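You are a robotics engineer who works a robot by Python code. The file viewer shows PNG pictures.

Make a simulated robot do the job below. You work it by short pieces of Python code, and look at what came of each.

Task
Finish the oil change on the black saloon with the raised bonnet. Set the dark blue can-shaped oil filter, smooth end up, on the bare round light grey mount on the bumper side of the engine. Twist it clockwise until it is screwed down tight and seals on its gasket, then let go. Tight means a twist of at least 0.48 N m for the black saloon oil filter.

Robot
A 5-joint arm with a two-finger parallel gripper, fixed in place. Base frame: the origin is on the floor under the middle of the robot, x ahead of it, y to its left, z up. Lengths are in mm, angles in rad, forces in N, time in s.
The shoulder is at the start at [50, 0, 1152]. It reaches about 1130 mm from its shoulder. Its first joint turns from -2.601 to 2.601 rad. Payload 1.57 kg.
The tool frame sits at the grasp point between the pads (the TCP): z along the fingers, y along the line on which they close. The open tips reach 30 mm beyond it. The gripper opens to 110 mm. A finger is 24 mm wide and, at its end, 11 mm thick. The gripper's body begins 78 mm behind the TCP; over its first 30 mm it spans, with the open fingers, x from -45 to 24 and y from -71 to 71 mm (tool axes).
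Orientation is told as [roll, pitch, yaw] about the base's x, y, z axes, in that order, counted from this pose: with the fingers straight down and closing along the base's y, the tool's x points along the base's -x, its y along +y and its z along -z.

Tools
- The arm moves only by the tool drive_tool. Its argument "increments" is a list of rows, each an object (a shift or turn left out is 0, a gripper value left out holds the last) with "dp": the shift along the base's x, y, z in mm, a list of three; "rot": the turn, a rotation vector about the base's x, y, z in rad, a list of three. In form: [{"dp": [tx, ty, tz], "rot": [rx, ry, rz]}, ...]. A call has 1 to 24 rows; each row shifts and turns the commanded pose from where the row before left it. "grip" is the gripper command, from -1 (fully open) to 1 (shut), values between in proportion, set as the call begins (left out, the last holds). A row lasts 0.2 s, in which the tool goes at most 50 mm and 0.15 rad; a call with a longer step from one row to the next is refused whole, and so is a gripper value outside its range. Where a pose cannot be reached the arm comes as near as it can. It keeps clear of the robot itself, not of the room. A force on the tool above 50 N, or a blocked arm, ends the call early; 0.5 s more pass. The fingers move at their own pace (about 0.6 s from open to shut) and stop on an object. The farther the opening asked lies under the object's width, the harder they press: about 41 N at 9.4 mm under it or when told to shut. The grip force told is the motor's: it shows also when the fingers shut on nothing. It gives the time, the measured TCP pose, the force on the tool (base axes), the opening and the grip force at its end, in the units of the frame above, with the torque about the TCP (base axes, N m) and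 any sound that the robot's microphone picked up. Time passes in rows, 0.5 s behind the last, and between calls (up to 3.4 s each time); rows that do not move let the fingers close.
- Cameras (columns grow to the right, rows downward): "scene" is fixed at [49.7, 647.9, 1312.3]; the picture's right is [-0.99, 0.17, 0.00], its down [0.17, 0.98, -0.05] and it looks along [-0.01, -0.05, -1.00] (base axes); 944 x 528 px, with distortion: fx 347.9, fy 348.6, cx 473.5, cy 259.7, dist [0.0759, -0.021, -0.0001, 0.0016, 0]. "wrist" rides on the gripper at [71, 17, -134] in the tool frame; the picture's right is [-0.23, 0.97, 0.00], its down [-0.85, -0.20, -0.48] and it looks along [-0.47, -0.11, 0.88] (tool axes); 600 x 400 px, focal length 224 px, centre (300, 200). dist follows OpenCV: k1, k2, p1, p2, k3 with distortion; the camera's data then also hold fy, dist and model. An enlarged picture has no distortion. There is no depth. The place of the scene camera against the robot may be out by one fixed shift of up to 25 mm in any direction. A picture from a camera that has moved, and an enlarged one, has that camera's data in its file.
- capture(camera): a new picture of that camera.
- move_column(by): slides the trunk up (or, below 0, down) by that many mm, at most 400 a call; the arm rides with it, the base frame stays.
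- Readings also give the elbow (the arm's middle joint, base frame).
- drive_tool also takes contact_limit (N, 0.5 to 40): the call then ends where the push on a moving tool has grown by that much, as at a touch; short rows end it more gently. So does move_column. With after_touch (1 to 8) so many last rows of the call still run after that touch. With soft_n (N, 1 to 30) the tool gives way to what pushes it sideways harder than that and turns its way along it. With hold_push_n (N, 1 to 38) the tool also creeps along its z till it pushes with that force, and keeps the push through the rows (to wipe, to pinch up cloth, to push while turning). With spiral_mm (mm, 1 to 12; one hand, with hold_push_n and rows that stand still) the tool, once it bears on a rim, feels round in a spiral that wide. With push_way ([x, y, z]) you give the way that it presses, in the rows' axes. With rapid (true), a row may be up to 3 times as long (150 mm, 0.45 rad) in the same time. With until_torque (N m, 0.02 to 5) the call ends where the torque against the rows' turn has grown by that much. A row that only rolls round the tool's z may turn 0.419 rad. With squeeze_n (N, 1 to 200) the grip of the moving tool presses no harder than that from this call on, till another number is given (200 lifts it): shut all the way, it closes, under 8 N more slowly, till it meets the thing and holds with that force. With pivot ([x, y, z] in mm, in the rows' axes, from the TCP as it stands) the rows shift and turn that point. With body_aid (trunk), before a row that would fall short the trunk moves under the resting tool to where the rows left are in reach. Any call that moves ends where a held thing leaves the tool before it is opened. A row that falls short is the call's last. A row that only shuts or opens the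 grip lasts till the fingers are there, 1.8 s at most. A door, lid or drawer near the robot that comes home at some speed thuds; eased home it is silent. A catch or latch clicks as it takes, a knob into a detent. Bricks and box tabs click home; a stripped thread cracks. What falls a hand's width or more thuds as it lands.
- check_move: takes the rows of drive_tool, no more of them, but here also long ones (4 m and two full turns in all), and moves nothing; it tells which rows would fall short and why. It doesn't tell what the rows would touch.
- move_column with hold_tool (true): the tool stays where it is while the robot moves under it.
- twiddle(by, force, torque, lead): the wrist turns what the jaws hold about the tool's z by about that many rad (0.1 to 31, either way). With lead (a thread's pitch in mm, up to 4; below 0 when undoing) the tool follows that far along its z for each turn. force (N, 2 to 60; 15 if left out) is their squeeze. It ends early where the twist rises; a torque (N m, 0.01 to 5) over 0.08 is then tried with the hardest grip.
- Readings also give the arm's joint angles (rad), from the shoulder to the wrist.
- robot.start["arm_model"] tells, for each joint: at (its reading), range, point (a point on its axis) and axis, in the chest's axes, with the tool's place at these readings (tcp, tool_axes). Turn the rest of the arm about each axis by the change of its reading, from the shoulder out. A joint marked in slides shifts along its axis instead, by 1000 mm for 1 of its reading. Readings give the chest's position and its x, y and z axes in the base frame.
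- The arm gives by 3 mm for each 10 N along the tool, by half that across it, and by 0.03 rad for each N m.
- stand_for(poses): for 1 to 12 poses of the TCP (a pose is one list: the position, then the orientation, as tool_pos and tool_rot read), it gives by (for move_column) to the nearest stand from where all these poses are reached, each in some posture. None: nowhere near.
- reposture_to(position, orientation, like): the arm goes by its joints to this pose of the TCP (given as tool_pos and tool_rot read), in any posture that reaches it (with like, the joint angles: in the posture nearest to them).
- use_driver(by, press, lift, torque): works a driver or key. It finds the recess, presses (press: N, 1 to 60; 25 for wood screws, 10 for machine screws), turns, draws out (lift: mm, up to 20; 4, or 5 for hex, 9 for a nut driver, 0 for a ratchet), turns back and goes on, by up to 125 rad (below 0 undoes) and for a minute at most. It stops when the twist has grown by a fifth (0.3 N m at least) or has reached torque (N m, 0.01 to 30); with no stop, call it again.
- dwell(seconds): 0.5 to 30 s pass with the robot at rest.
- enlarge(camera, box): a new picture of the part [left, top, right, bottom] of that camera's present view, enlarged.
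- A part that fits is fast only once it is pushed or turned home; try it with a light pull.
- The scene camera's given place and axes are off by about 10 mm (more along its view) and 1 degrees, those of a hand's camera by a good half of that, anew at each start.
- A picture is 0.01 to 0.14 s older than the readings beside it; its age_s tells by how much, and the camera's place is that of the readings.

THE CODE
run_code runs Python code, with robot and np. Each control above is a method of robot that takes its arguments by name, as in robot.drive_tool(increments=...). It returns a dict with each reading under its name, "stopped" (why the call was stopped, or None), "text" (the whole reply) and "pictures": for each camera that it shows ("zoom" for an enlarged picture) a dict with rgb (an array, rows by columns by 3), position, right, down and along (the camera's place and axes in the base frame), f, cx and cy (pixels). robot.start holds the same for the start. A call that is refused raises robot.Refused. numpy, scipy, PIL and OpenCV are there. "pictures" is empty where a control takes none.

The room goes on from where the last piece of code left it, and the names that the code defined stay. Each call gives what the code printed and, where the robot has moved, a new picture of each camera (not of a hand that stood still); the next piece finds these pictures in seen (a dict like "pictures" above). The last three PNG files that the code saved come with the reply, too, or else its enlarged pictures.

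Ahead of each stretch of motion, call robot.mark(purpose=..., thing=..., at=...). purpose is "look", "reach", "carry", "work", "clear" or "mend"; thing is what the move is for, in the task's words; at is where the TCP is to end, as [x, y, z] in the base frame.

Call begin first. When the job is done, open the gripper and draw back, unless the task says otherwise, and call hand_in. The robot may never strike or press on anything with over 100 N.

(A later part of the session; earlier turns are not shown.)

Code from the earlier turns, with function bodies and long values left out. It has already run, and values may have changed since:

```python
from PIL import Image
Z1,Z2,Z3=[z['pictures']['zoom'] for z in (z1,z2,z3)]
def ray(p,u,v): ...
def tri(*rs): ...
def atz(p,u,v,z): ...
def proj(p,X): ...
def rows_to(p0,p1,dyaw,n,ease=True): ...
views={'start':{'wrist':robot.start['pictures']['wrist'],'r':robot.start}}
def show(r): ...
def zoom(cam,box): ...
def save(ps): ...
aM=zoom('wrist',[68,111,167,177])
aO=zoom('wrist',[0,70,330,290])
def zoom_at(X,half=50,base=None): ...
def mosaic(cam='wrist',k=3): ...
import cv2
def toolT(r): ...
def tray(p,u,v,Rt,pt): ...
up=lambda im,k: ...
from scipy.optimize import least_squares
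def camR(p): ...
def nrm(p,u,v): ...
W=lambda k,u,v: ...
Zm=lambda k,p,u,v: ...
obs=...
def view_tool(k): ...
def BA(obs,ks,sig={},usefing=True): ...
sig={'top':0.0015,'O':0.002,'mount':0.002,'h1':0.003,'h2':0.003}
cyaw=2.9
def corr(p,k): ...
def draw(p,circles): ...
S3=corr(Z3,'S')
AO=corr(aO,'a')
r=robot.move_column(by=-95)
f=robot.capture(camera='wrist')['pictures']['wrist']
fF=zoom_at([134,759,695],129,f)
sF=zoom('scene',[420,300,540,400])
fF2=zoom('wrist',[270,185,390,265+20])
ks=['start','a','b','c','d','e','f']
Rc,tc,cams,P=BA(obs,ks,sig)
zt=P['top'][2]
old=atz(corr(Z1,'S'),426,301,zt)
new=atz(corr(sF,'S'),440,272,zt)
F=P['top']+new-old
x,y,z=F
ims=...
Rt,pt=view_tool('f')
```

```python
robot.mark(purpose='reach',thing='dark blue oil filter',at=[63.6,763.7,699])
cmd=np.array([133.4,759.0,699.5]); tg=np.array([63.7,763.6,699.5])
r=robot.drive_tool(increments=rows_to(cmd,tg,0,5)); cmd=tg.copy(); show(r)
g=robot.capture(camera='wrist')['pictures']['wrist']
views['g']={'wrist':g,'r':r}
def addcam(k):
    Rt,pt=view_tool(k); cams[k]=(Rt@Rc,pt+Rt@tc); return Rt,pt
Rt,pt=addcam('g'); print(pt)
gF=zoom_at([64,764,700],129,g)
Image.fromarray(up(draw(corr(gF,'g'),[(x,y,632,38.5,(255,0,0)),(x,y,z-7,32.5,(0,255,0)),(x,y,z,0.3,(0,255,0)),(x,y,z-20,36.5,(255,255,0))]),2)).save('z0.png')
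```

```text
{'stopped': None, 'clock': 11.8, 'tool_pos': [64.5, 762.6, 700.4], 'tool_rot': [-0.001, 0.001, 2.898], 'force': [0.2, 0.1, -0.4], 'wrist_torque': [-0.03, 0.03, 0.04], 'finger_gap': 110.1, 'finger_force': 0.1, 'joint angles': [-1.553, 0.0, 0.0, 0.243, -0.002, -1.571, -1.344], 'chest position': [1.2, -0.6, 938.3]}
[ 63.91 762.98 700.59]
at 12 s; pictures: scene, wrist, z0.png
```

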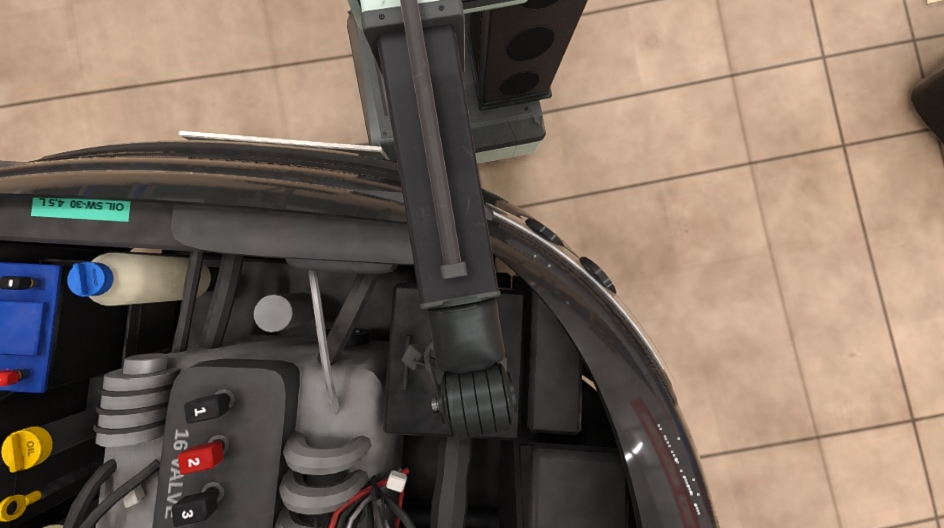

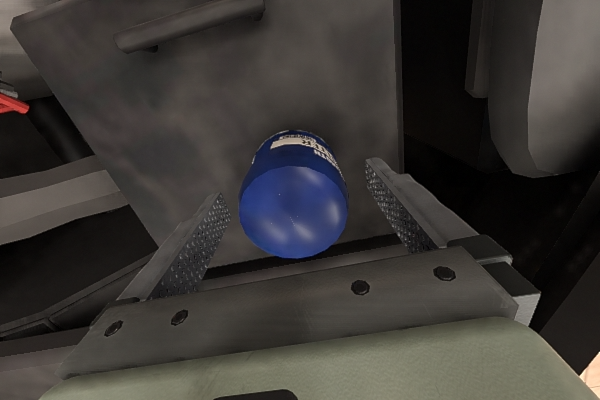

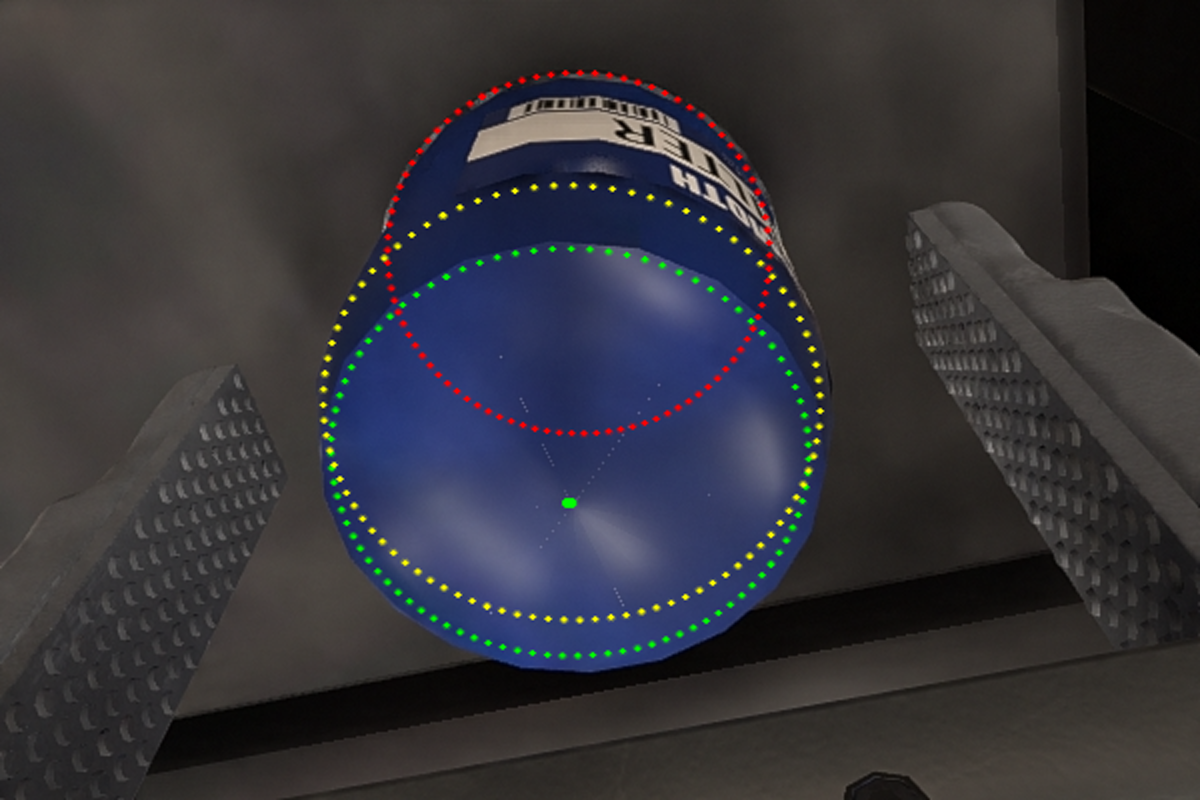

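```python
S3=corr(Z3,'S'); AO=corr(aO,'a')
for uv in [(354,135),(360,190),(368,250),(378,310),(390,360)]:
    o,dd=ray(S3,*uv); print(uv,o+dd*(332-o[0])/dd[0])
r=robot.drive_tool(increments=[{'grip':1}] ) if False else None
try:
    r=robot.drive_tool(increments=[{'dp':[0,0,0]}],grip=1)
except robot.Refused as ex:
    print('refused',ex)
print(r['text'])
h=robot.capture(camera='wrist')['pictures']['wrist']
views['h']={'wrist':h,'r':r}; Rt,pt=addcam('h'); print(pt)
hF=zoom('wrist',[171,114,429,286])
Image.fromarray(up(draw(corr(hF,'h'),[(x,y,632,38.5,(255,0,0)),(x,y,z,0.3,(0,255,0))]),2)).save('z0.png')
```

```text
(354, 135) [332.   577.35 639.63]
(360, 190) [332.   631.49 646.51]
(368, 250) [332.   689.29 650.67]
(378, 310) [332.   746.92 650.47]
(390, 360) [332.   797.14 642.34]
clock: 13.4
tool_pos: [64.2, 762.7, 700.4]
tool_rot: [-0.001, 0.001, 2.898]
force: [0.9, -0.8, 0.0]
mean force: [0.22, 0.09, -0.11]
wrist_torque: [0.01, 0.0, -0.01]
finger_gap: 72.8
finger_force: 40.8
joint angles: [-1.553, 0.0, 0.0, 0.243, -0.002, -1.571, -1.344]
elbow: [60.6, 660.5, 940.9]
joints allow a turn about the tool's z of: [4.363, -1.571]
trunk travel left (down, up): [-432.0, 538.0]
chest position: [1.1, -0.6, 938.3]
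chest axes: [[1.0, 0.0, 0.0001], [0.0, 1.0, -0.0001], [-0.0001, 0.0001, 1.0]]
[ 63.58 763.11 700.55]
at 13 s; pictures: scene, wrist, z0.png
```

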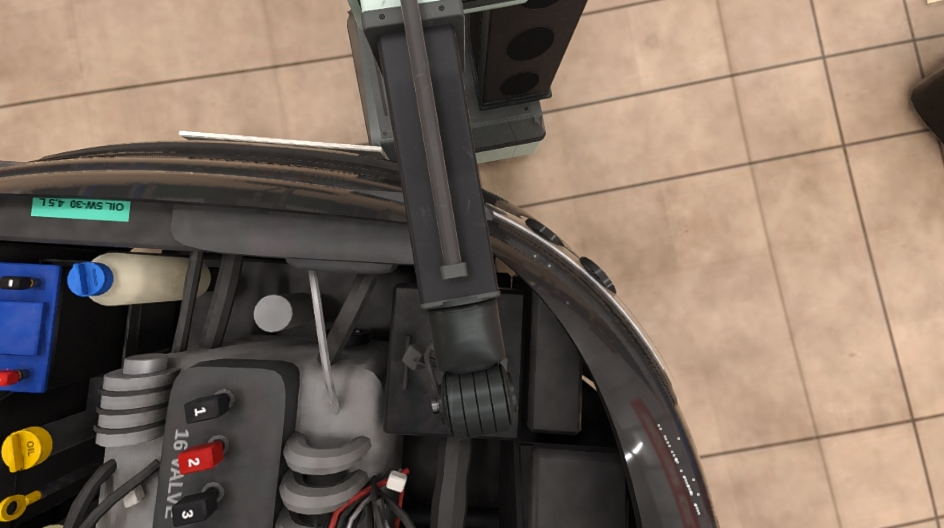

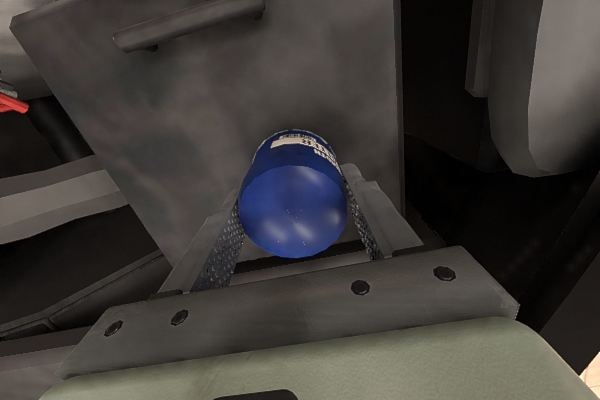

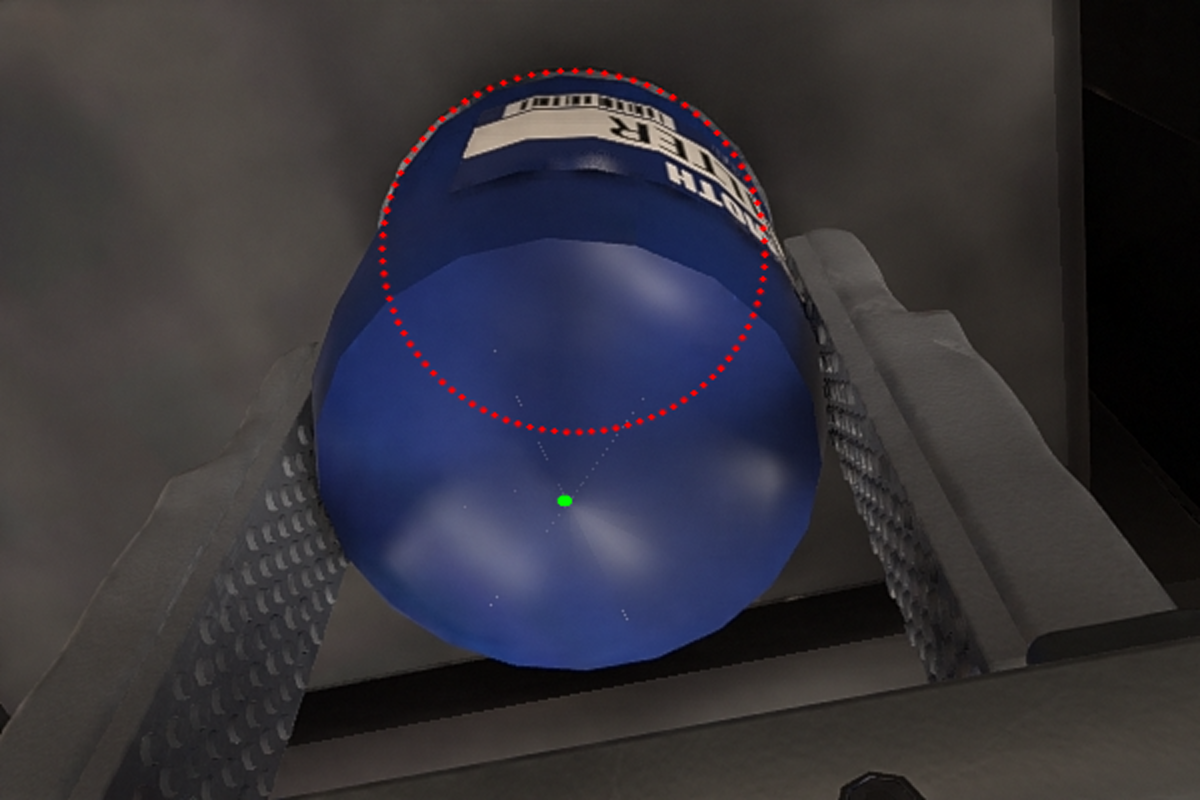

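```python
robot.mark(purpose='carry',thing='dark blue oil filter',at=[466,640,610])
r=robot.move_column(by=75); show(r)
assert r['finger_gap']>70 and r['stopped'] is None
cmd[2]+=75
tg=np.array([410,655,cmd[2]])
rows=rows_to(cmd,tg,0.55,12)
ck=robot.check_move(increments=rows)['text']; print(ck)
assert 'every row' in ck
r=robot.drive_tool(increments=rows); cmd=tg.copy(); cyaw+=0.55
print(r['text'])
i_=robot.capture(camera='wrist')['pictures']['wrist']
views['i']={'wrist':i_,'r':r,'mos':mosaic()}; Rt,pt=addcam('i'); print(pt)
iM=zoom_at(P['mount'],51,corr(i_,'i')); iF=zoom('wrist',[171,114,429,286])
save([iM,iF]); Image.fromarray(cv2.resize(views['i']['mos']['rgb'],(1200,800),interpolation=cv2.INTER_AREA)).save('z2.png')
```

```text
{'stopped': None, 'clock': 14.8, 'tool_pos': [64.9, 763.1, 774.7], 'tool_rot': [-0.001, 0.001, 2.898], 'force': [0.3, 1.0, -2.6], 'wrist_torque': [-0.02, -0.02, 0.02], 'finger_gap': 72.8, 'finger_force': 40.9, 'joint angles': [-1.553, 0.0, 0.0, 0.243, -0.002, -1.571, -1.344], 'chest position': [0.2, -0.3, 1013.1]}
every row is in reach
clock: 17.7
tool_pos: [409.1, 652.1, 774.9]
tool_rot: [0.002, 0.005, -2.836]
force: [0.4, 0.9, -2.8]
wrist_torque: [-0.02, -0.01, -0.02]
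finger_gap: 72.8
finger_force: 40.7
joint angles: [-1.068, 0.0, 0.0, 0.225, -0.005, -1.569, -2.381]
elbow: [360.6, 562.9, 1011.9]
joints allow a turn about the tool's z of: [5.236, -0.524]
trunk travel left (down, up): [-507.0, 463.0]
chest position: [0.1, -0.3, 1013.4]
chest axes: [[1.0, 0.0, 0.0], [0.0, 1.0, -0.0003], [0.0, 0.0003, 1.0]]
[409.48 652.55 775.36]
at 18 s; pictures: scene, wrist, z0.png, z1.png, z2.png
```

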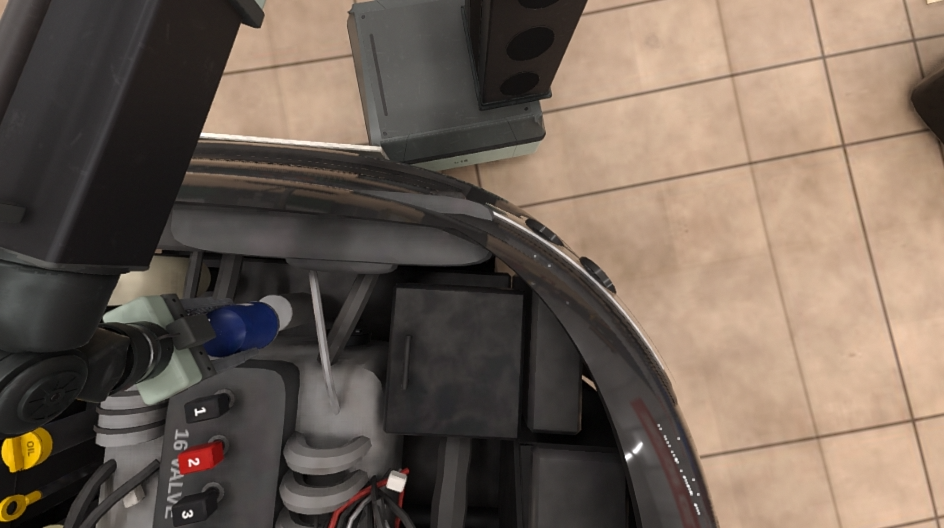

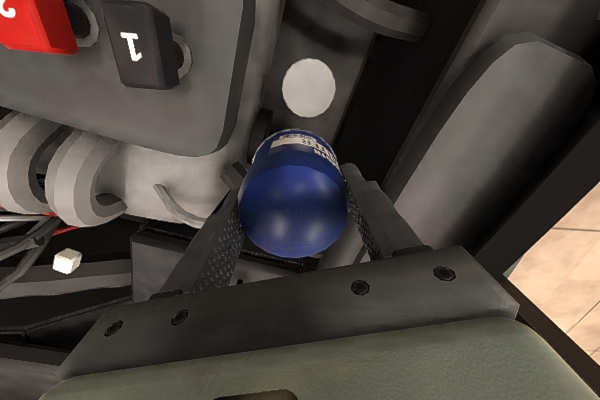

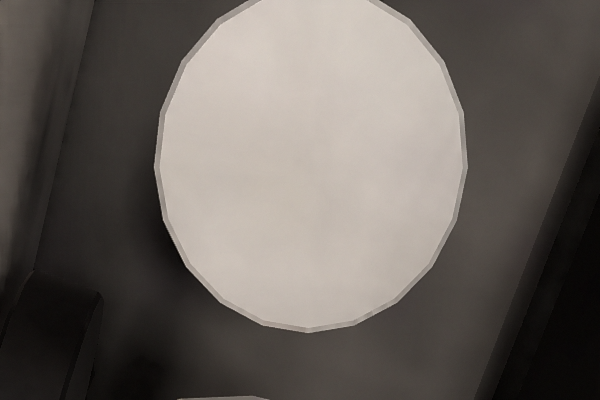

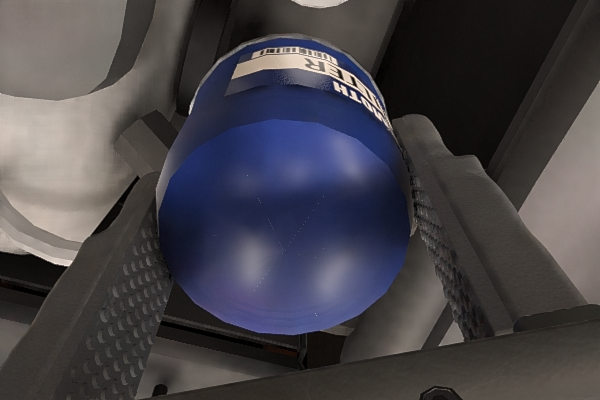

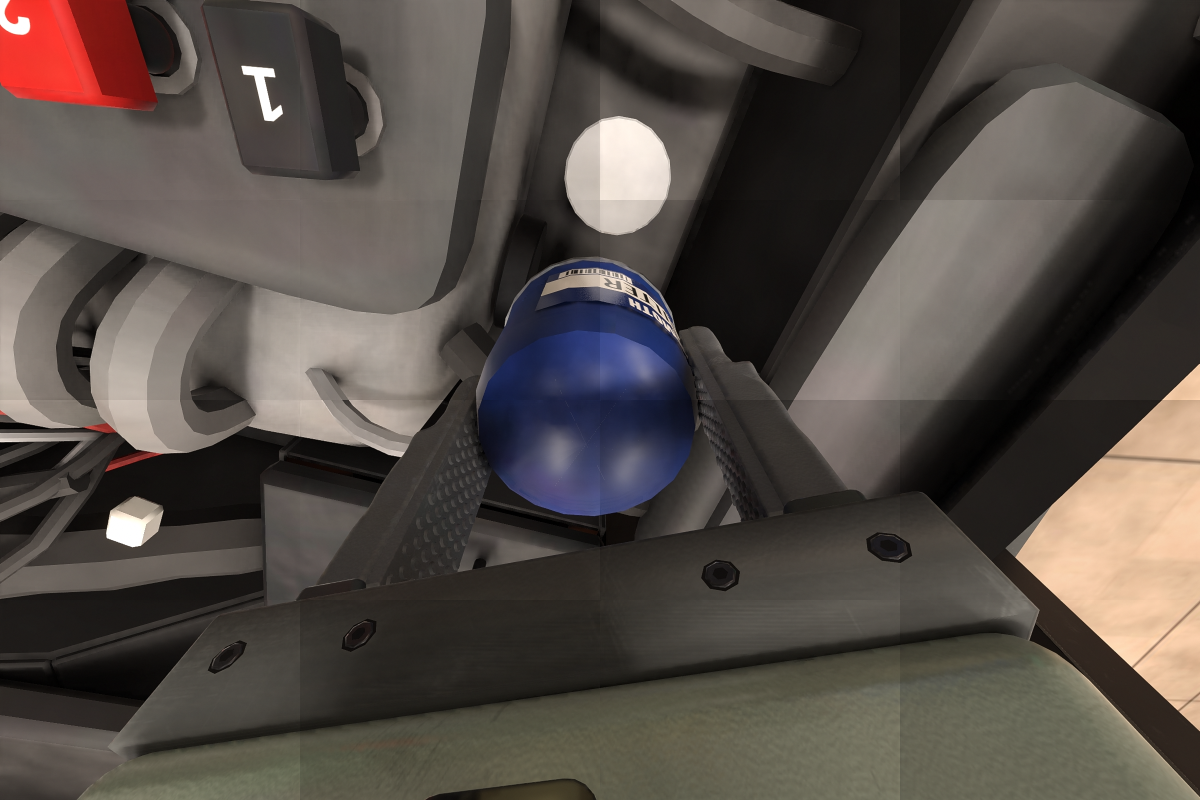

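```python
iM=zoom('wrist',[258,54,360,122]); sI=zoom('scene',[170,275,330,375])
def outline(p,seed,thr):
    gr=cv2.GaussianBlur(cv2.cvtColor(p['rgb'],cv2.COLOR_RGB2GRAY),(3,3),0)
    mk=(gr>thr).astype(np.uint8)
    n,l=cv2.connectedComponents(mk); mk=(l==l[seed[1],seed[0]]).astype(np.uint8)
    cs,_=cv2.findContours(mk,cv2.RETR_EXTERNAL,cv2.CHAIN_APPROX_NONE)
    return max(cs,key=len)[:,0,:].astype(float)+0.5
def fitcirc(p,pts,z,rad=None):
    Q=np.array([atz(p,u,v,z)[:2] for u,v in pts]); c0=Q.mean(0)
    if rad is None:
        s=least_squares(lambda a:np.linalg.norm(Q-a[:2],axis=1)-a[2],[*c0,38],loss='cauchy',f_scale=0.4)
    else:
        s=least_squares(lambda a:np.linalg.norm(Q-a[:2],axis=1)-rad,P['mount'][:2],loss='cauchy',f_scale=0.4)
    return s.x,np.median(abs(s.fun))
oi=outline(iM,(300,200),115); oS=outline(Z2,(431,277),120); oa=outline(aM,(296,200),85)
oa=oa[(oa[:,0]-372)*0.85-(oa[:,1]-155)*0.52<-6]
for it in range(2):
    zm=P['mount'][2]; ob=[]
    for k,p,o in [('i',iM,oi),('S',Z2,oS),('a',aM,oa)]:
        q=corr(p,k); cc,er=fitcirc(q,o,zm); print(k,cc,er)
        ob.append(Zm(k,p,*proj(q,[cc[0],cc[1],zm])))
    obs['mount']=ob
    if it==0:
        obs['one']+=[W('i',263,96)]; obs['rod']+=[W('i',314,370)]; obs['D']+=[W('i',264,483)]
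        ks=ks+['i']; sig['mount']=0.001
    Rc,tc,cams,P=BA(obs,ks,sig)
save([iM,sI])
```

```text
i [474.29 637.67  38.41] 0.11668877291949542
S [465.53 640.12  38.47] 0.13402243186275342
a [466.3  640.09  38.81] 0.18172250154643166
cost 28.40876170214265 n 104 wrist [7.59 4.49 7.48] [1.07 4.07 3.49] scene [ 1.79 15.04 17.04] [-0.37 -4.05 -8.27] fing [11.62 55.8  27.47]
A [188.42 632.97 629.69] [0.77 0.93 3.73]
B [-48.24 693.05 631.02] [1.93 0.86 4.14]
C [ 12.91 950.98 626.44] [1.85 3.25 5.15]
D [251.1  890.77 630.21] [0.74 1.18 3.34]
h1 [177.32 724.27 660.53] [0.6  0.5  3.72]
h2 [200.46 817.28 657.48] [0.64 1.66 4.45]
top [133.85 759.03 715.92] [0.46 0.48 2.97]
bolt [341.11 719.46 422.66] [ 6.02  1.55 17.48]
one [495.75 767.2  723.81] [0.97 0.88 3.02]
rod [339.86 846.4  612.26] [1.   1.04 3.41]
O [113.57 727.3  667.9 ] [1.14 0.82 3.79]
mount [474.71 637.65 530.95] [0.82 0.88 3.53]
i [474.73 637.54  39.49] 0.11982889506052175
S [474.71 637.75  39.37] 0.14118694321605574
a [474.77 637.81  39.62] 0.1840684244944768
cost 28.3889139680215 n 104 wrist [7.58 4.51 7.48] [1.07 4.07 3.49] scene [ 1.78 15.05 17.02] [-0.36 -4.06 -8.28] fing [11.62 55.8  27.47]
A [188.41 632.98 629.69] [0.77 0.93 3.73]
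B [-48.23 693.05 631.03] [1.93 0.86 4.14]
C [ 12.9  950.98 626.44] [1.85 3.25 5.15]
D [251.09 890.78 630.21] [0.74 1.18 3.34]
h1 [177.32 724.27 660.53] [0.6  0.5  3.72]
h2 [200.46 817.28 657.47] [0.64 1.66 4.45]
top [133.85 759.03 715.92] [0.46 0.48 2.97]
bolt [341.1  719.47 422.67] [ 6.02  1.55 17.48]
one [495.75 767.21 723.8 ] [0.97 0.88 3.02]
rod [339.85 846.41 612.25] [1.   1.04 3.41]
O [113.56 727.3  667.91] [1.14 0.82 3.79]
mount [474.72 637.65 530.93] [0.82 0.88 3.53]
at 18 s; pictures: z0.png, z1.png
```

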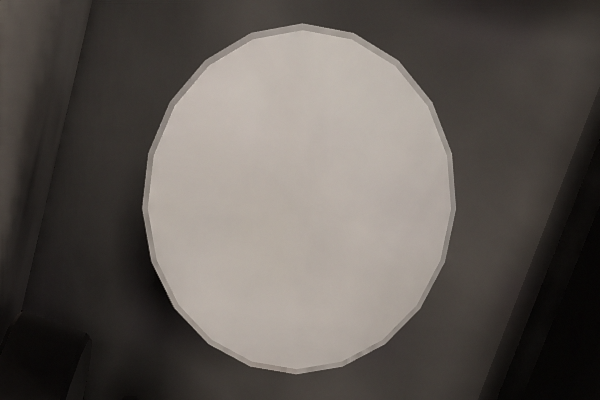

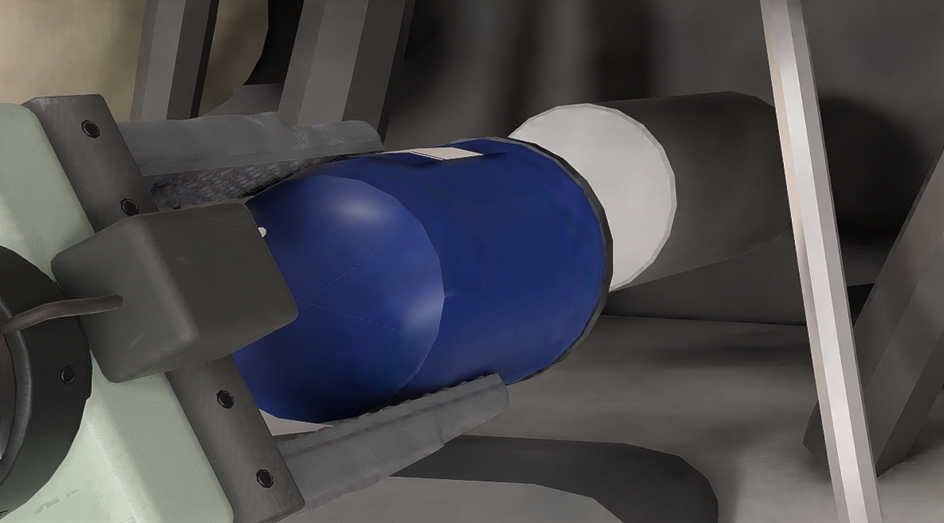

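```python
robot.mark(purpose='carry',thing='dark blue oil filter',at=[474.7,637.7,603])
cmd[:2]=[410.2,654.4]
tg=np.array([474.7,637.7,cmd[2]])
rows=rows_to(cmd,tg,0.42,5)
ck=robot.check_move(increments=rows)['text']; print(ck)
assert 'every row' in ck
r=robot.drive_tool(increments=rows); cmd=tg.copy(); cyaw+=0.42; show(r)
views['j']={'wrist':robot.capture(camera='wrist')['pictures']['wrist'],'r':r}; print(addcam('j')[1])
jM=zoom('wrist',[240,95,360,175])
assert np.linalg.norm(np.array(r['tool_pos'][:2])-tg[:2])<4
r=robot.move_column(by=-130); cmd[2]-=130; show(r)
views['k']={'wrist':robot.capture(camera='wrist')['pictures']['wrist'],'r':r}; print(addcam('k')[1])
kM=zoom('wrist',[240,95,360,175]); sK=zoom('scene',[170,265,330,365])
Image.fromarray(np.hstack([jM['rgb'],kM['rgb']])).save('z0.png'); Image.fromarray(sK['rgb']).save('z1.png')
```

```text
every row is in reach
{'stopped': None, 'clock': 19.1, 'tool_pos': [475.1, 638.2, 774.6], 'tool_rot': [0.002, -0.003, -2.413], 'force': [0.2, -0.6, -2.8], 'wrist_torque': [0.02, 0.0, 0.01], 'finger_gap': 72.8, 'finger_force': 41.3, 'joint angles': [-0.983, 0.0, 0.0, 0.246, 0.0, -1.573, -2.887], 'chest position': [0.2, -0.3, 1013.4]}
[475.56 636.74 775.11]
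{'stopped': None, 'clock': 21.2, 'tool_pos': [475.2, 636.5, 644.1], 'tool_rot': [0.002, -0.003, -2.415], 'force': [0.3, -0.3, -3.5], 'wrist_torque': [-0.02, 0.04, 0.01], 'finger_gap': 72.8, 'finger_force': 40.4, 'joint angles': [-0.983, 0.0, 0.0, 0.246, -0.002, -1.573, -2.885], 'chest position': [0.3, 0.2, 882.1]}
[475.14 637.17 645.05]
at 21 s; pictures: scene, wrist, z0.png, z1.png
```

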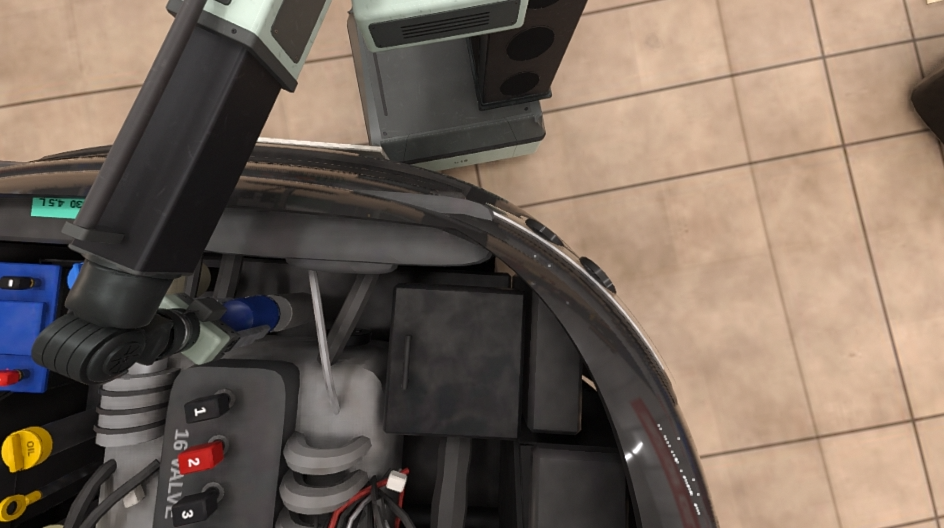

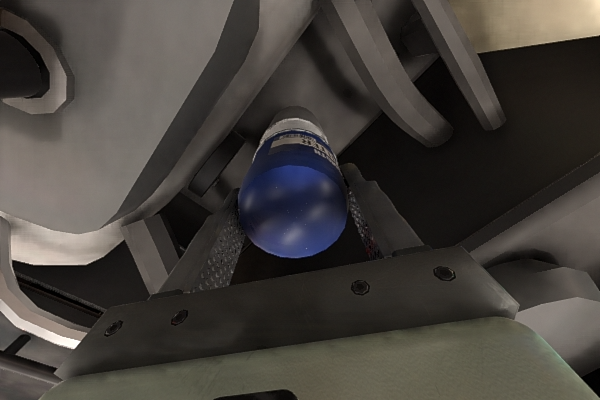

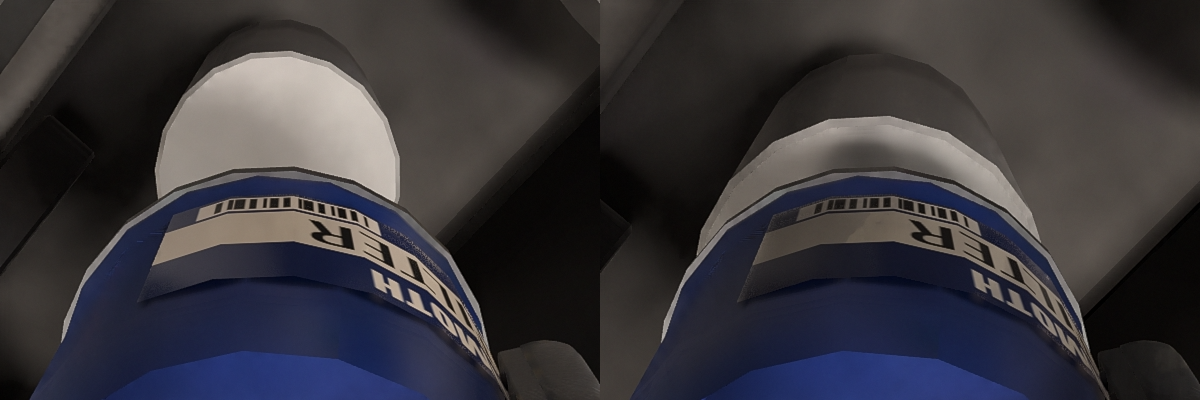

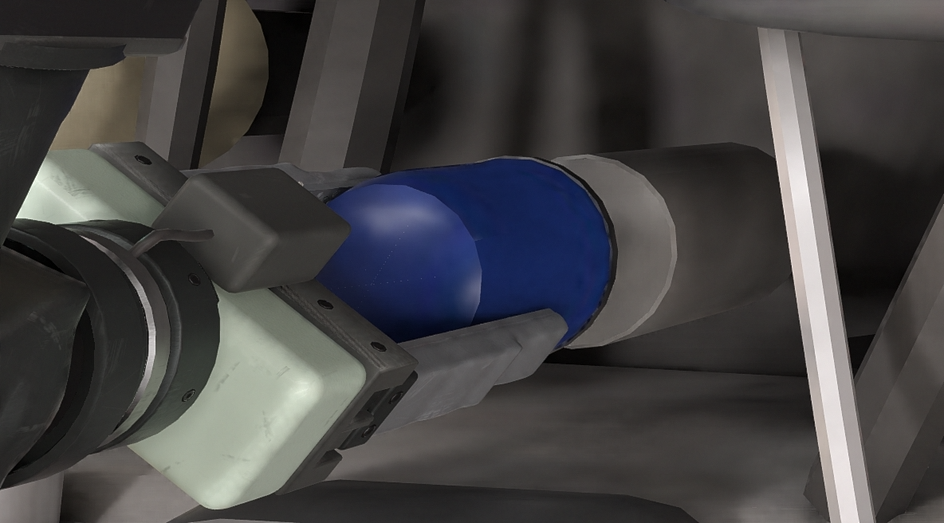

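```python
m=P['mount']
Rt,pt=addcam('k'); addcam('j')
jp=[(157,196),(156,161),(163,126),(183,92),(212,66),(250,52),(292,51),(333,63),(367,87),(390,120),(400,156),(400,192)]
kp=[(700,236),(726,186),(770,144),(828,119),(890,116),(950,135),(1000,171),(1031,218)]
kp=[(u-600,v) for u,v in kp]
print('j',fitcirc(corr(jM,'j'),jp,m[2]),fitcirc(corr(jM,'j'),jp,m[2],39.85))
print('k',fitcirc(corr(kM,'k'),kp,m[2]),fitcirc(corr(kM,'k'),kp,m[2],39.85))
fp=[(63,325),(82,272),(118,225),(170,191),(230,170),(292,167),(352,180),(405,208),(448,252),(476,302)]
for dz in (64,68): print('filter rim',dz,fitcirc(corr(kM,'k'),fp,pt[2]-dz))
fb=pt+Rt@[0,0,69]; print(fb)
a=draw(corr(kM,'k'),[(m[0],m[1],m[2],39.7,(255,0,0)),(fb[0],fb[1],fb[2],38.7,(0,255,0))])
b_=draw(corr(sK,'S'),[(m[0],m[1],m[2],39.7,(255,0,0)),(fb[0],fb[1],fb[2],38.7,(0,255,0)),(pt[0],pt[1],pt[2]+15.5,.3,(0,255,0))])
Image.fromarray(up(a,2)).save('z0.png'); Image.fromarray(up(b_[100:400,300:750],3)).save('z1.png')
```

```text
j (array([476.72, 637.47,  39.99]), np.float64(0.24275164147389106)) (array([476.88, 637.56]), np.float64(0.2666274262381627))
k (array([475.74, 638.7 ,  39.4 ]), np.float64(0.050647249944198336)) (array([475.27, 638.4 ]), np.float64(0.12769147492510413))
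filter rim 64 (array([475.49, 637.09,  39.48]), np.float64(0.0962317938626498))
filter rim 68 (array([474.09, 636.4 ,  40.3 ]), np.float64(0.0980407971960986))
[475.1  637.01 576.05]
at 21 s; pictures: z0.png, z1.png
```

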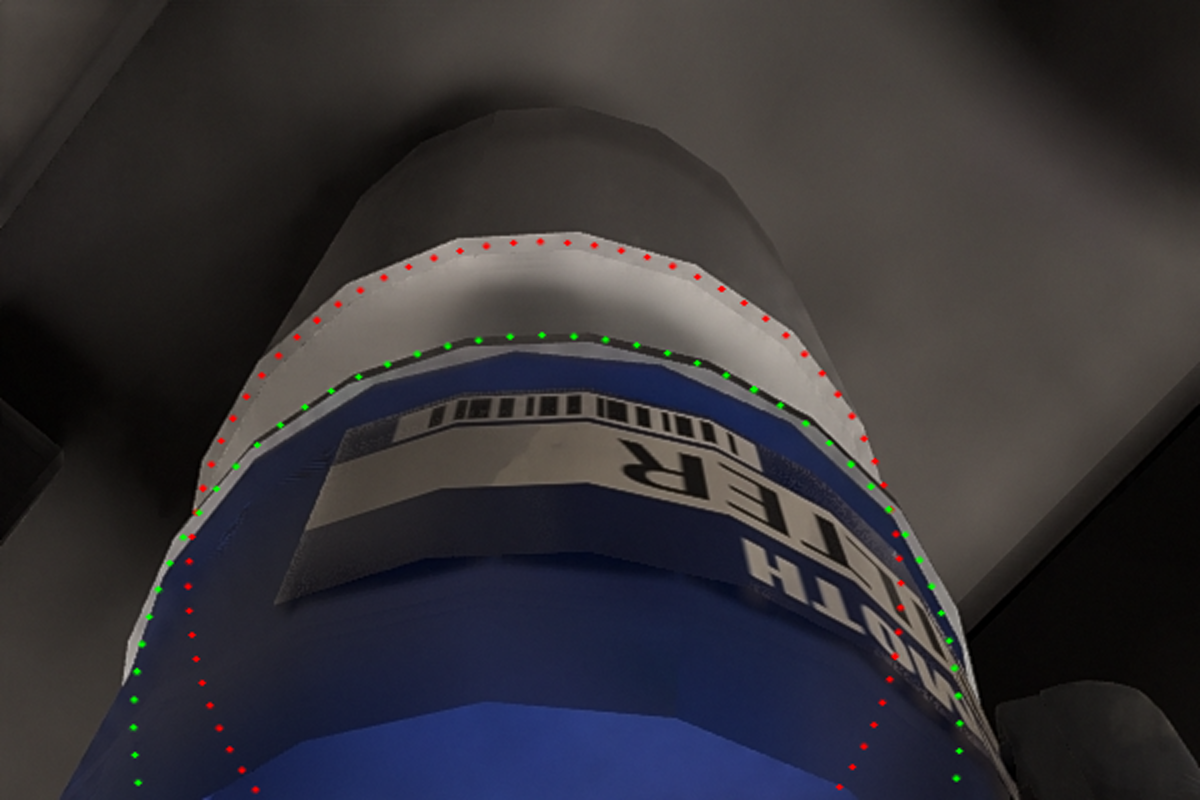

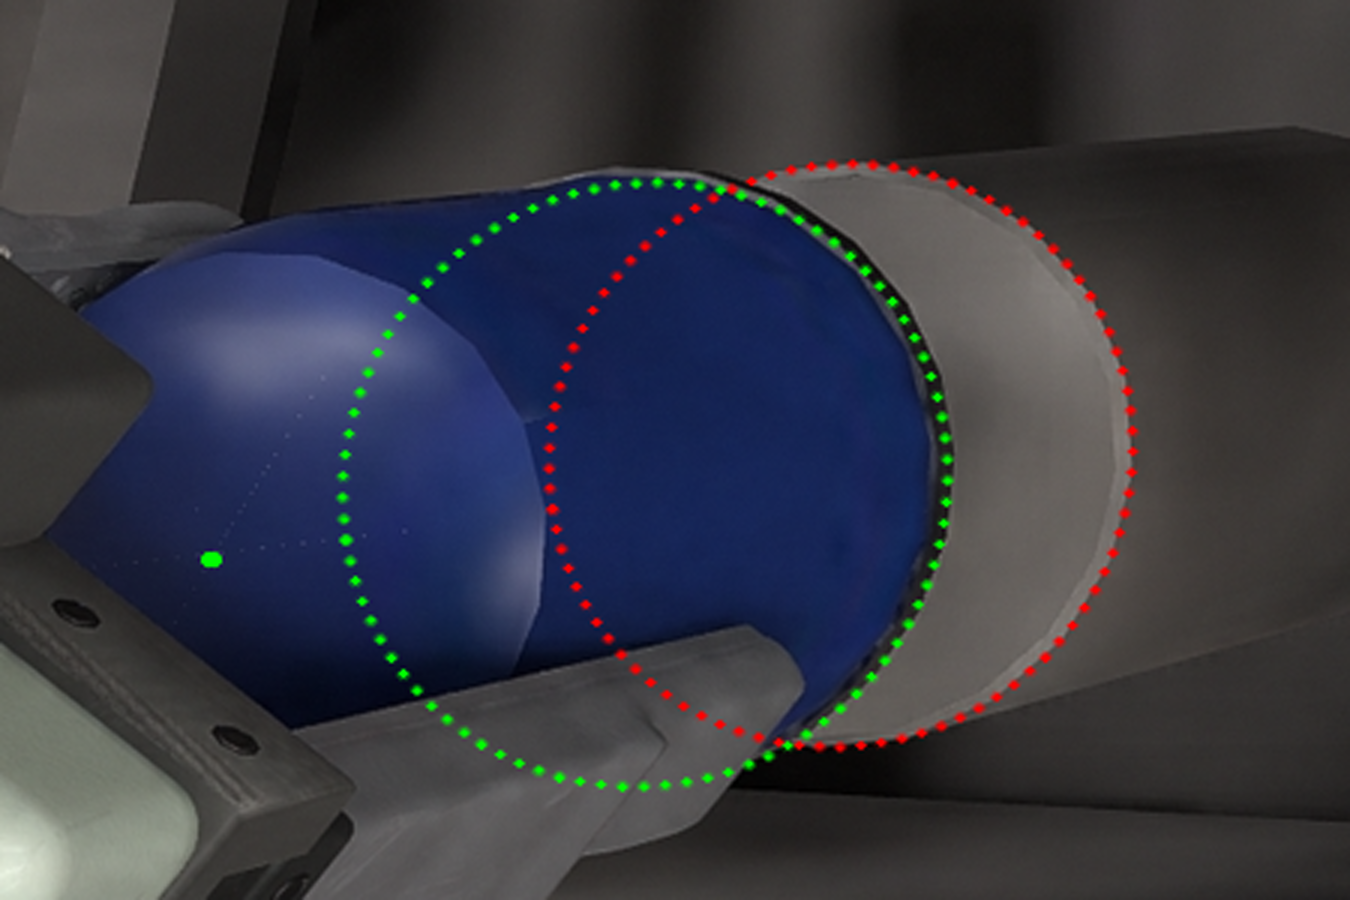

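```python
robot.mark(purpose='carry',thing='dark blue oil filter',at=[475.3,638.5,602])
r=robot.drive_tool(increments=[{'dp':[0.3,1.3,0]}]); show(r)
r=robot.move_column(by=-46,contact_limit=5); print(r['text'])
views['l']={'wrist':robot.capture(camera='wrist')['pictures']['wrist'],'r':r}; print(addcam('l')[1])
lM=zoom('wrist',[240,95,360,175]); sL=zoom('scene',[220,260,340,360])
save([lM,sL])
```

```text
{'stopped': None, 'clock': 21.8, 'tool_pos': [475.7, 638.6, 644.1], 'tool_rot': [0.002, -0.003, -2.415], 'force': [0.0, 0.0, -2.6], 'wrist_torque': [-0.01, 0.03, -0.01], 'finger_gap': 72.8, 'finger_force': 40.9, 'joint angles': [-0.984, 0.0, 0.0, 0.248, -0.002, -1.573, -2.883], 'chest position': [0.3, 0.2, 882.1]}
clock: 24.8
tool_pos: [475.6, 638.4, 606.8]
tool_rot: [0.0, -0.004, -2.415]
force: [-0.5, 0.3, -2.5]
wrist_torque: [0.0, 0.04, -0.02]
finger_gap: 72.7
finger_force: 41.2
joint angles: [-0.983, 0.0, 0.0, 0.248, 0.0, -1.573, -2.885]
elbow: [418.1, 556.3, 846.4]
trunk travel left (down, up): [-340.0, 630.0]
chest position: [0.1, 0.5, 845.6]
chest axes: [[1.0, 0.0, -0.0004], [0.0, 1.0, -0.0005], [0.0004, 0.0005, 1.0]]
stopped: the force on the tool changed by as much as was asked; the commanded pose is now the measured one
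[475.64 639.02 607.31]
at 25 s; pictures: scene, wrist, z0.png, z1.png
```

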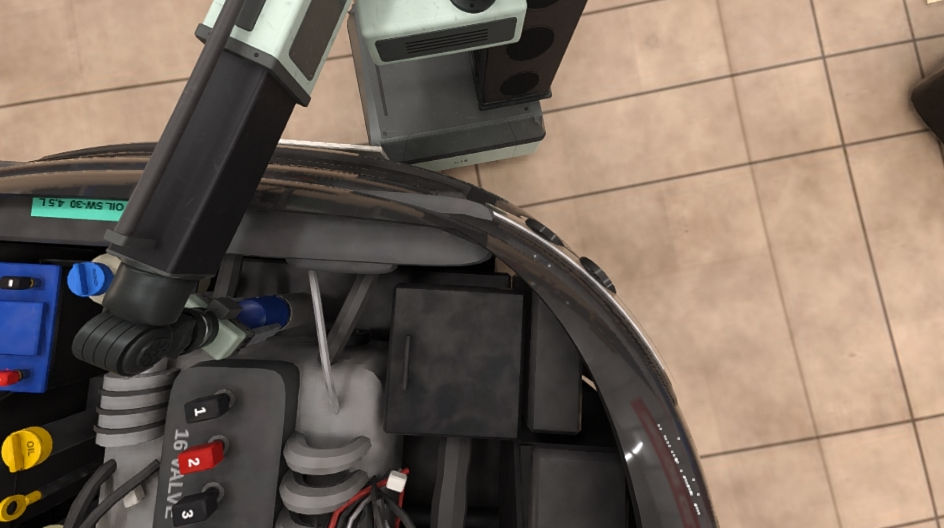

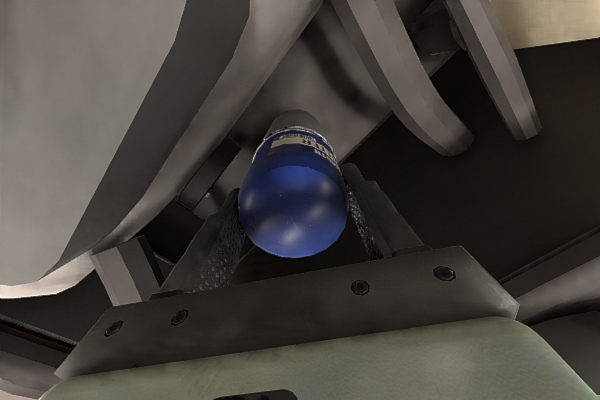

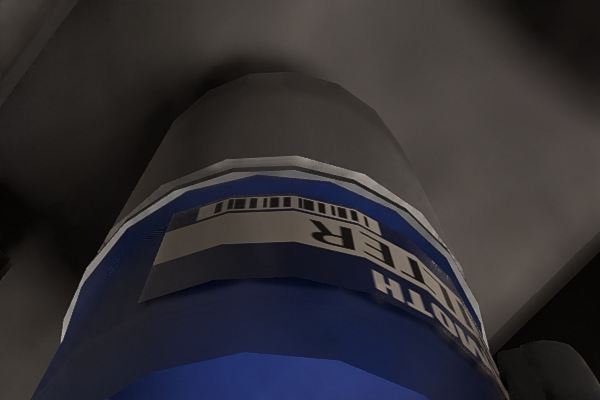

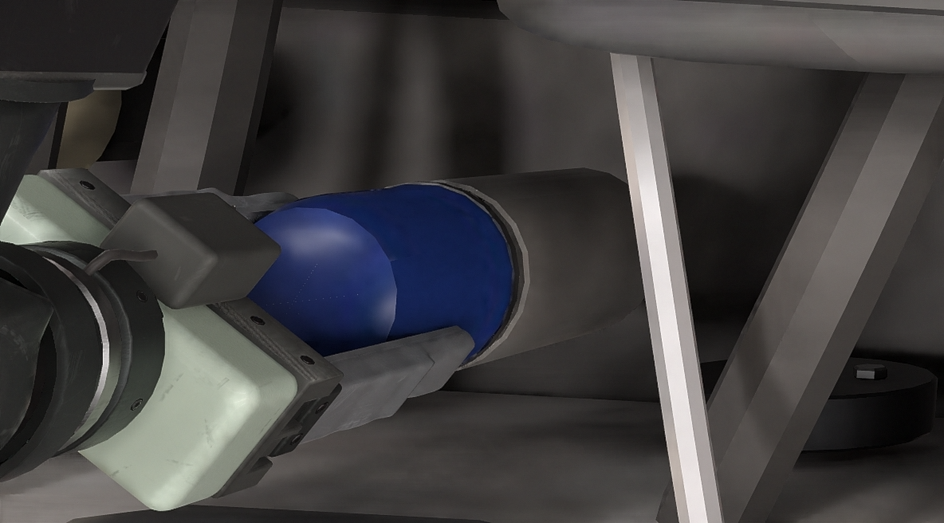

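```python
robot.mark(purpose='work',thing='dark blue oil filter',at=[475.6,638.7,604])
r=robot.drive_tool(increments=[{'rot':[0,0,-0.1]}]+[{'rot':[0,0,-0.2]}]*14,hold_push_n=6,until_torque=0.25)
print(r['text'])
views['m']={'wrist':robot.capture(camera='wrist')['pictures']['wrist'],'r':r}; print(addcam('m')[1])
mM=zoom('wrist',[240,95,360,175]); sM=zoom('scene',[220,260,340,360])
save([mM,sM])
```

```text
clock: 25.4
tool_pos: [475.8, 638.7, 607.3]
tool_rot: [0.001, -0.003, -2.51]
force: [0.0, -0.1, -3.2]
wrist_torque: [-0.06, -0.02, 0.01]
finger_gap: 72.7
finger_force: 41.5
joint angles: [-0.983, 0.0, 0.0, 0.25, -0.002, -1.573, -2.791]
elbow: [421.2, 555.5, 846.5]
out of reach, approached as far as the arm can: row 1 (row 1: the arm can't take that pose from this posture; short by 0.0 mm and 0.0 rad)
joints allow a turn about the tool's z of: [5.76, -0.175]
trunk travel left (down, up): [-340.0, 630.0]
chest position: [-0.1, 0.3, 845.8]
chest axes: [[1.0, 0.0, -0.0002], [0.0, 1.0, -0.0003], [0.0002, 0.0003, 1.0]]
[475.66 638.64 607.55]
at 25 s; pictures: scene, wrist, z0.png, z1.png
```

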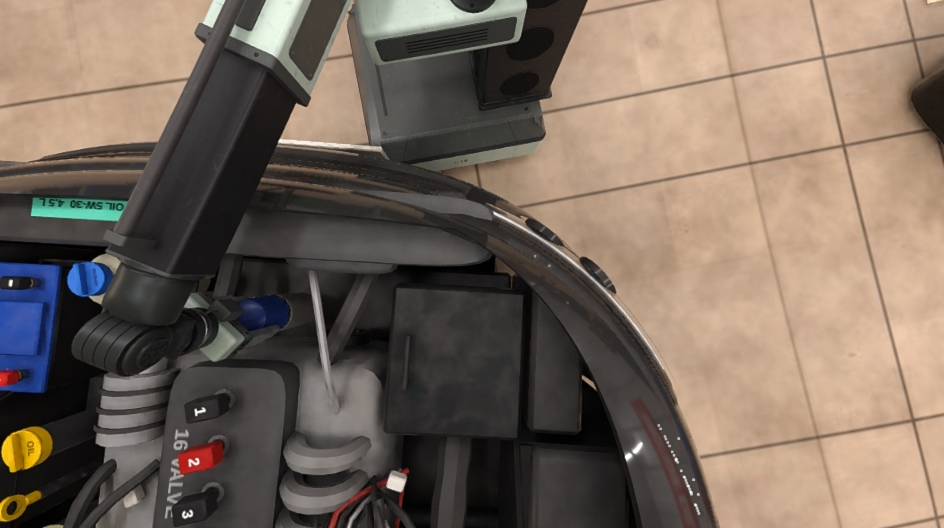

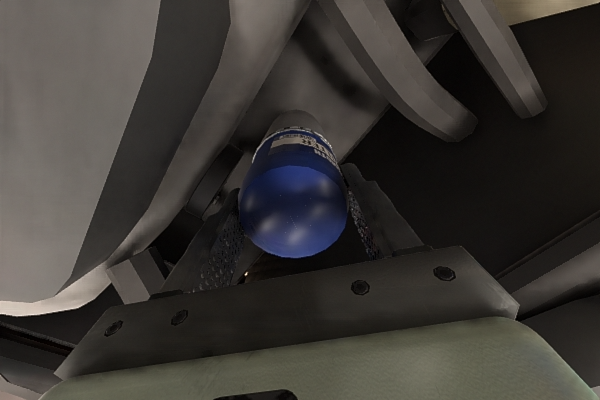

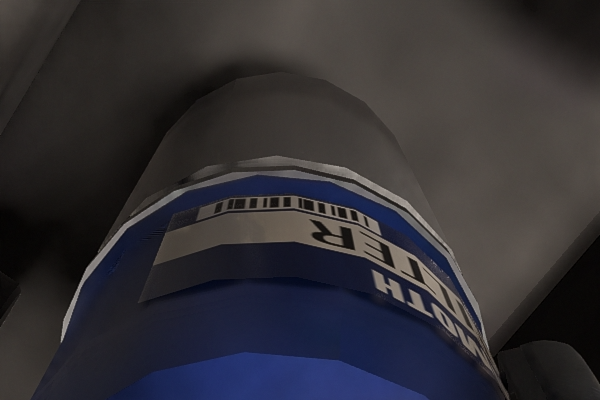

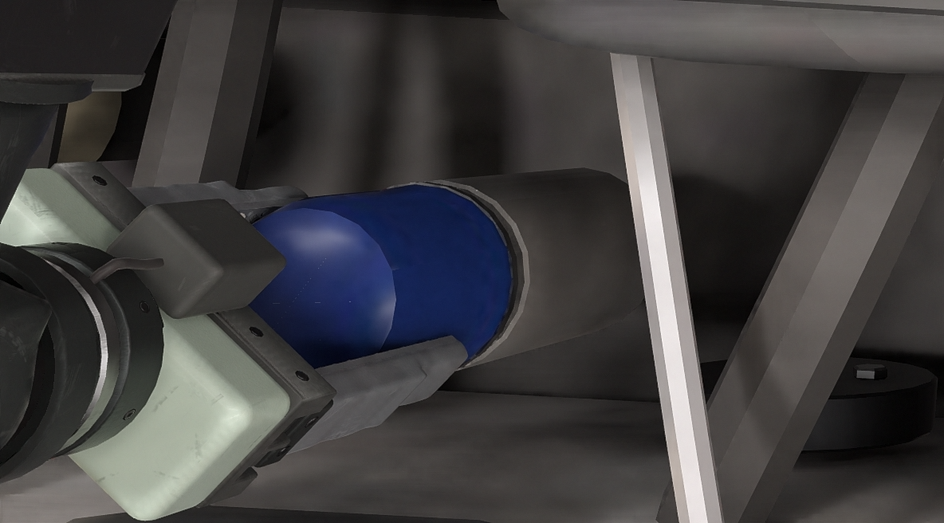

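```python
r=robot.move_column(by=-3); print(r['text'])
```

```text
clock: 26.0
tool_pos: [475.7, 638.6, 606.7]
tool_rot: [0.0, -0.002, -2.507]
force: [1.0, 1.5, 20.0]
wrist_torque: [0.01, -0.01, -0.01]
finger_gap: 72.7
finger_force: 41.4
joint angles: [-0.983, 0.0, 0.0, 0.25, 0.0, -1.574, -2.793]
elbow: [422.1, 557.8, 846.2]
trunk travel left (down, up): [-337.0, 633.0]
chest position: [-1.2, 0.1, 843.4]
chest axes: [[1.0, 0.0, 0.0009], [0.0, 1.0, 0.001], [-0.0009, -0.001, 1.0]]
at 26 s; pictures: scene, wrist
```

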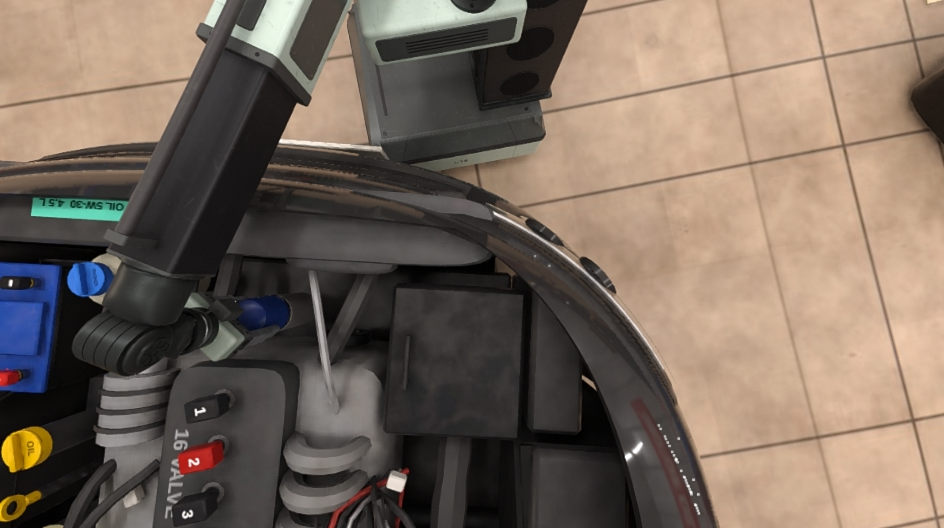

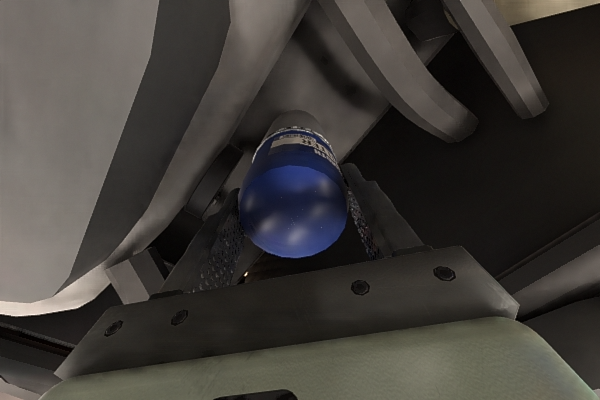

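```python
rows=[{'rot':[0,0,-0.1]}]+[{'rot':[0,0,-0.2]}]*13
print(robot.check_move(increments=rows)['text'])
r=robot.drive_tool(increments=rows,until_torque=0.4)
print(r['text'])
views['m']={'wrist':robot.capture(camera='wrist')['pictures']['wrist'],'r':r}; print(addcam('m')[1])
mM=zoom('wrist',[240,95,360,175]); sM=zoom('scene',[220,260,340,360])
save([mM,sM])
```

```text
every row is in reach
clock: 29.7
tool_pos: [476.0, 638.7, 605.8]
tool_rot: [0.0, 0.003, 1.072]
force: [-1.1, -2.7, 2.9]
wrist_torque: [0.04, 0.03, 0.07]
finger_gap: 72.7
finger_force: 40.5
joint angles: [-0.983, 0.0, 0.0, 0.248, 0.0, -1.573, -0.089]
elbow: [422.2, 553.7, 843.6]
joints allow a turn about the tool's z of: [2.967, -2.793]
trunk travel left (down, up): [-337.0, 633.0]
chest position: [-0.5, 0.0, 842.5]
chest axes: [[1.0, 0.0, 0.0002], [0.0, 1.0, 0.0003], [-0.0002, -0.0003, 1.0]]
[476.12 638.34 605.73]
at 30 s; pictures: scene, wrist, z0.png, z1.png
```

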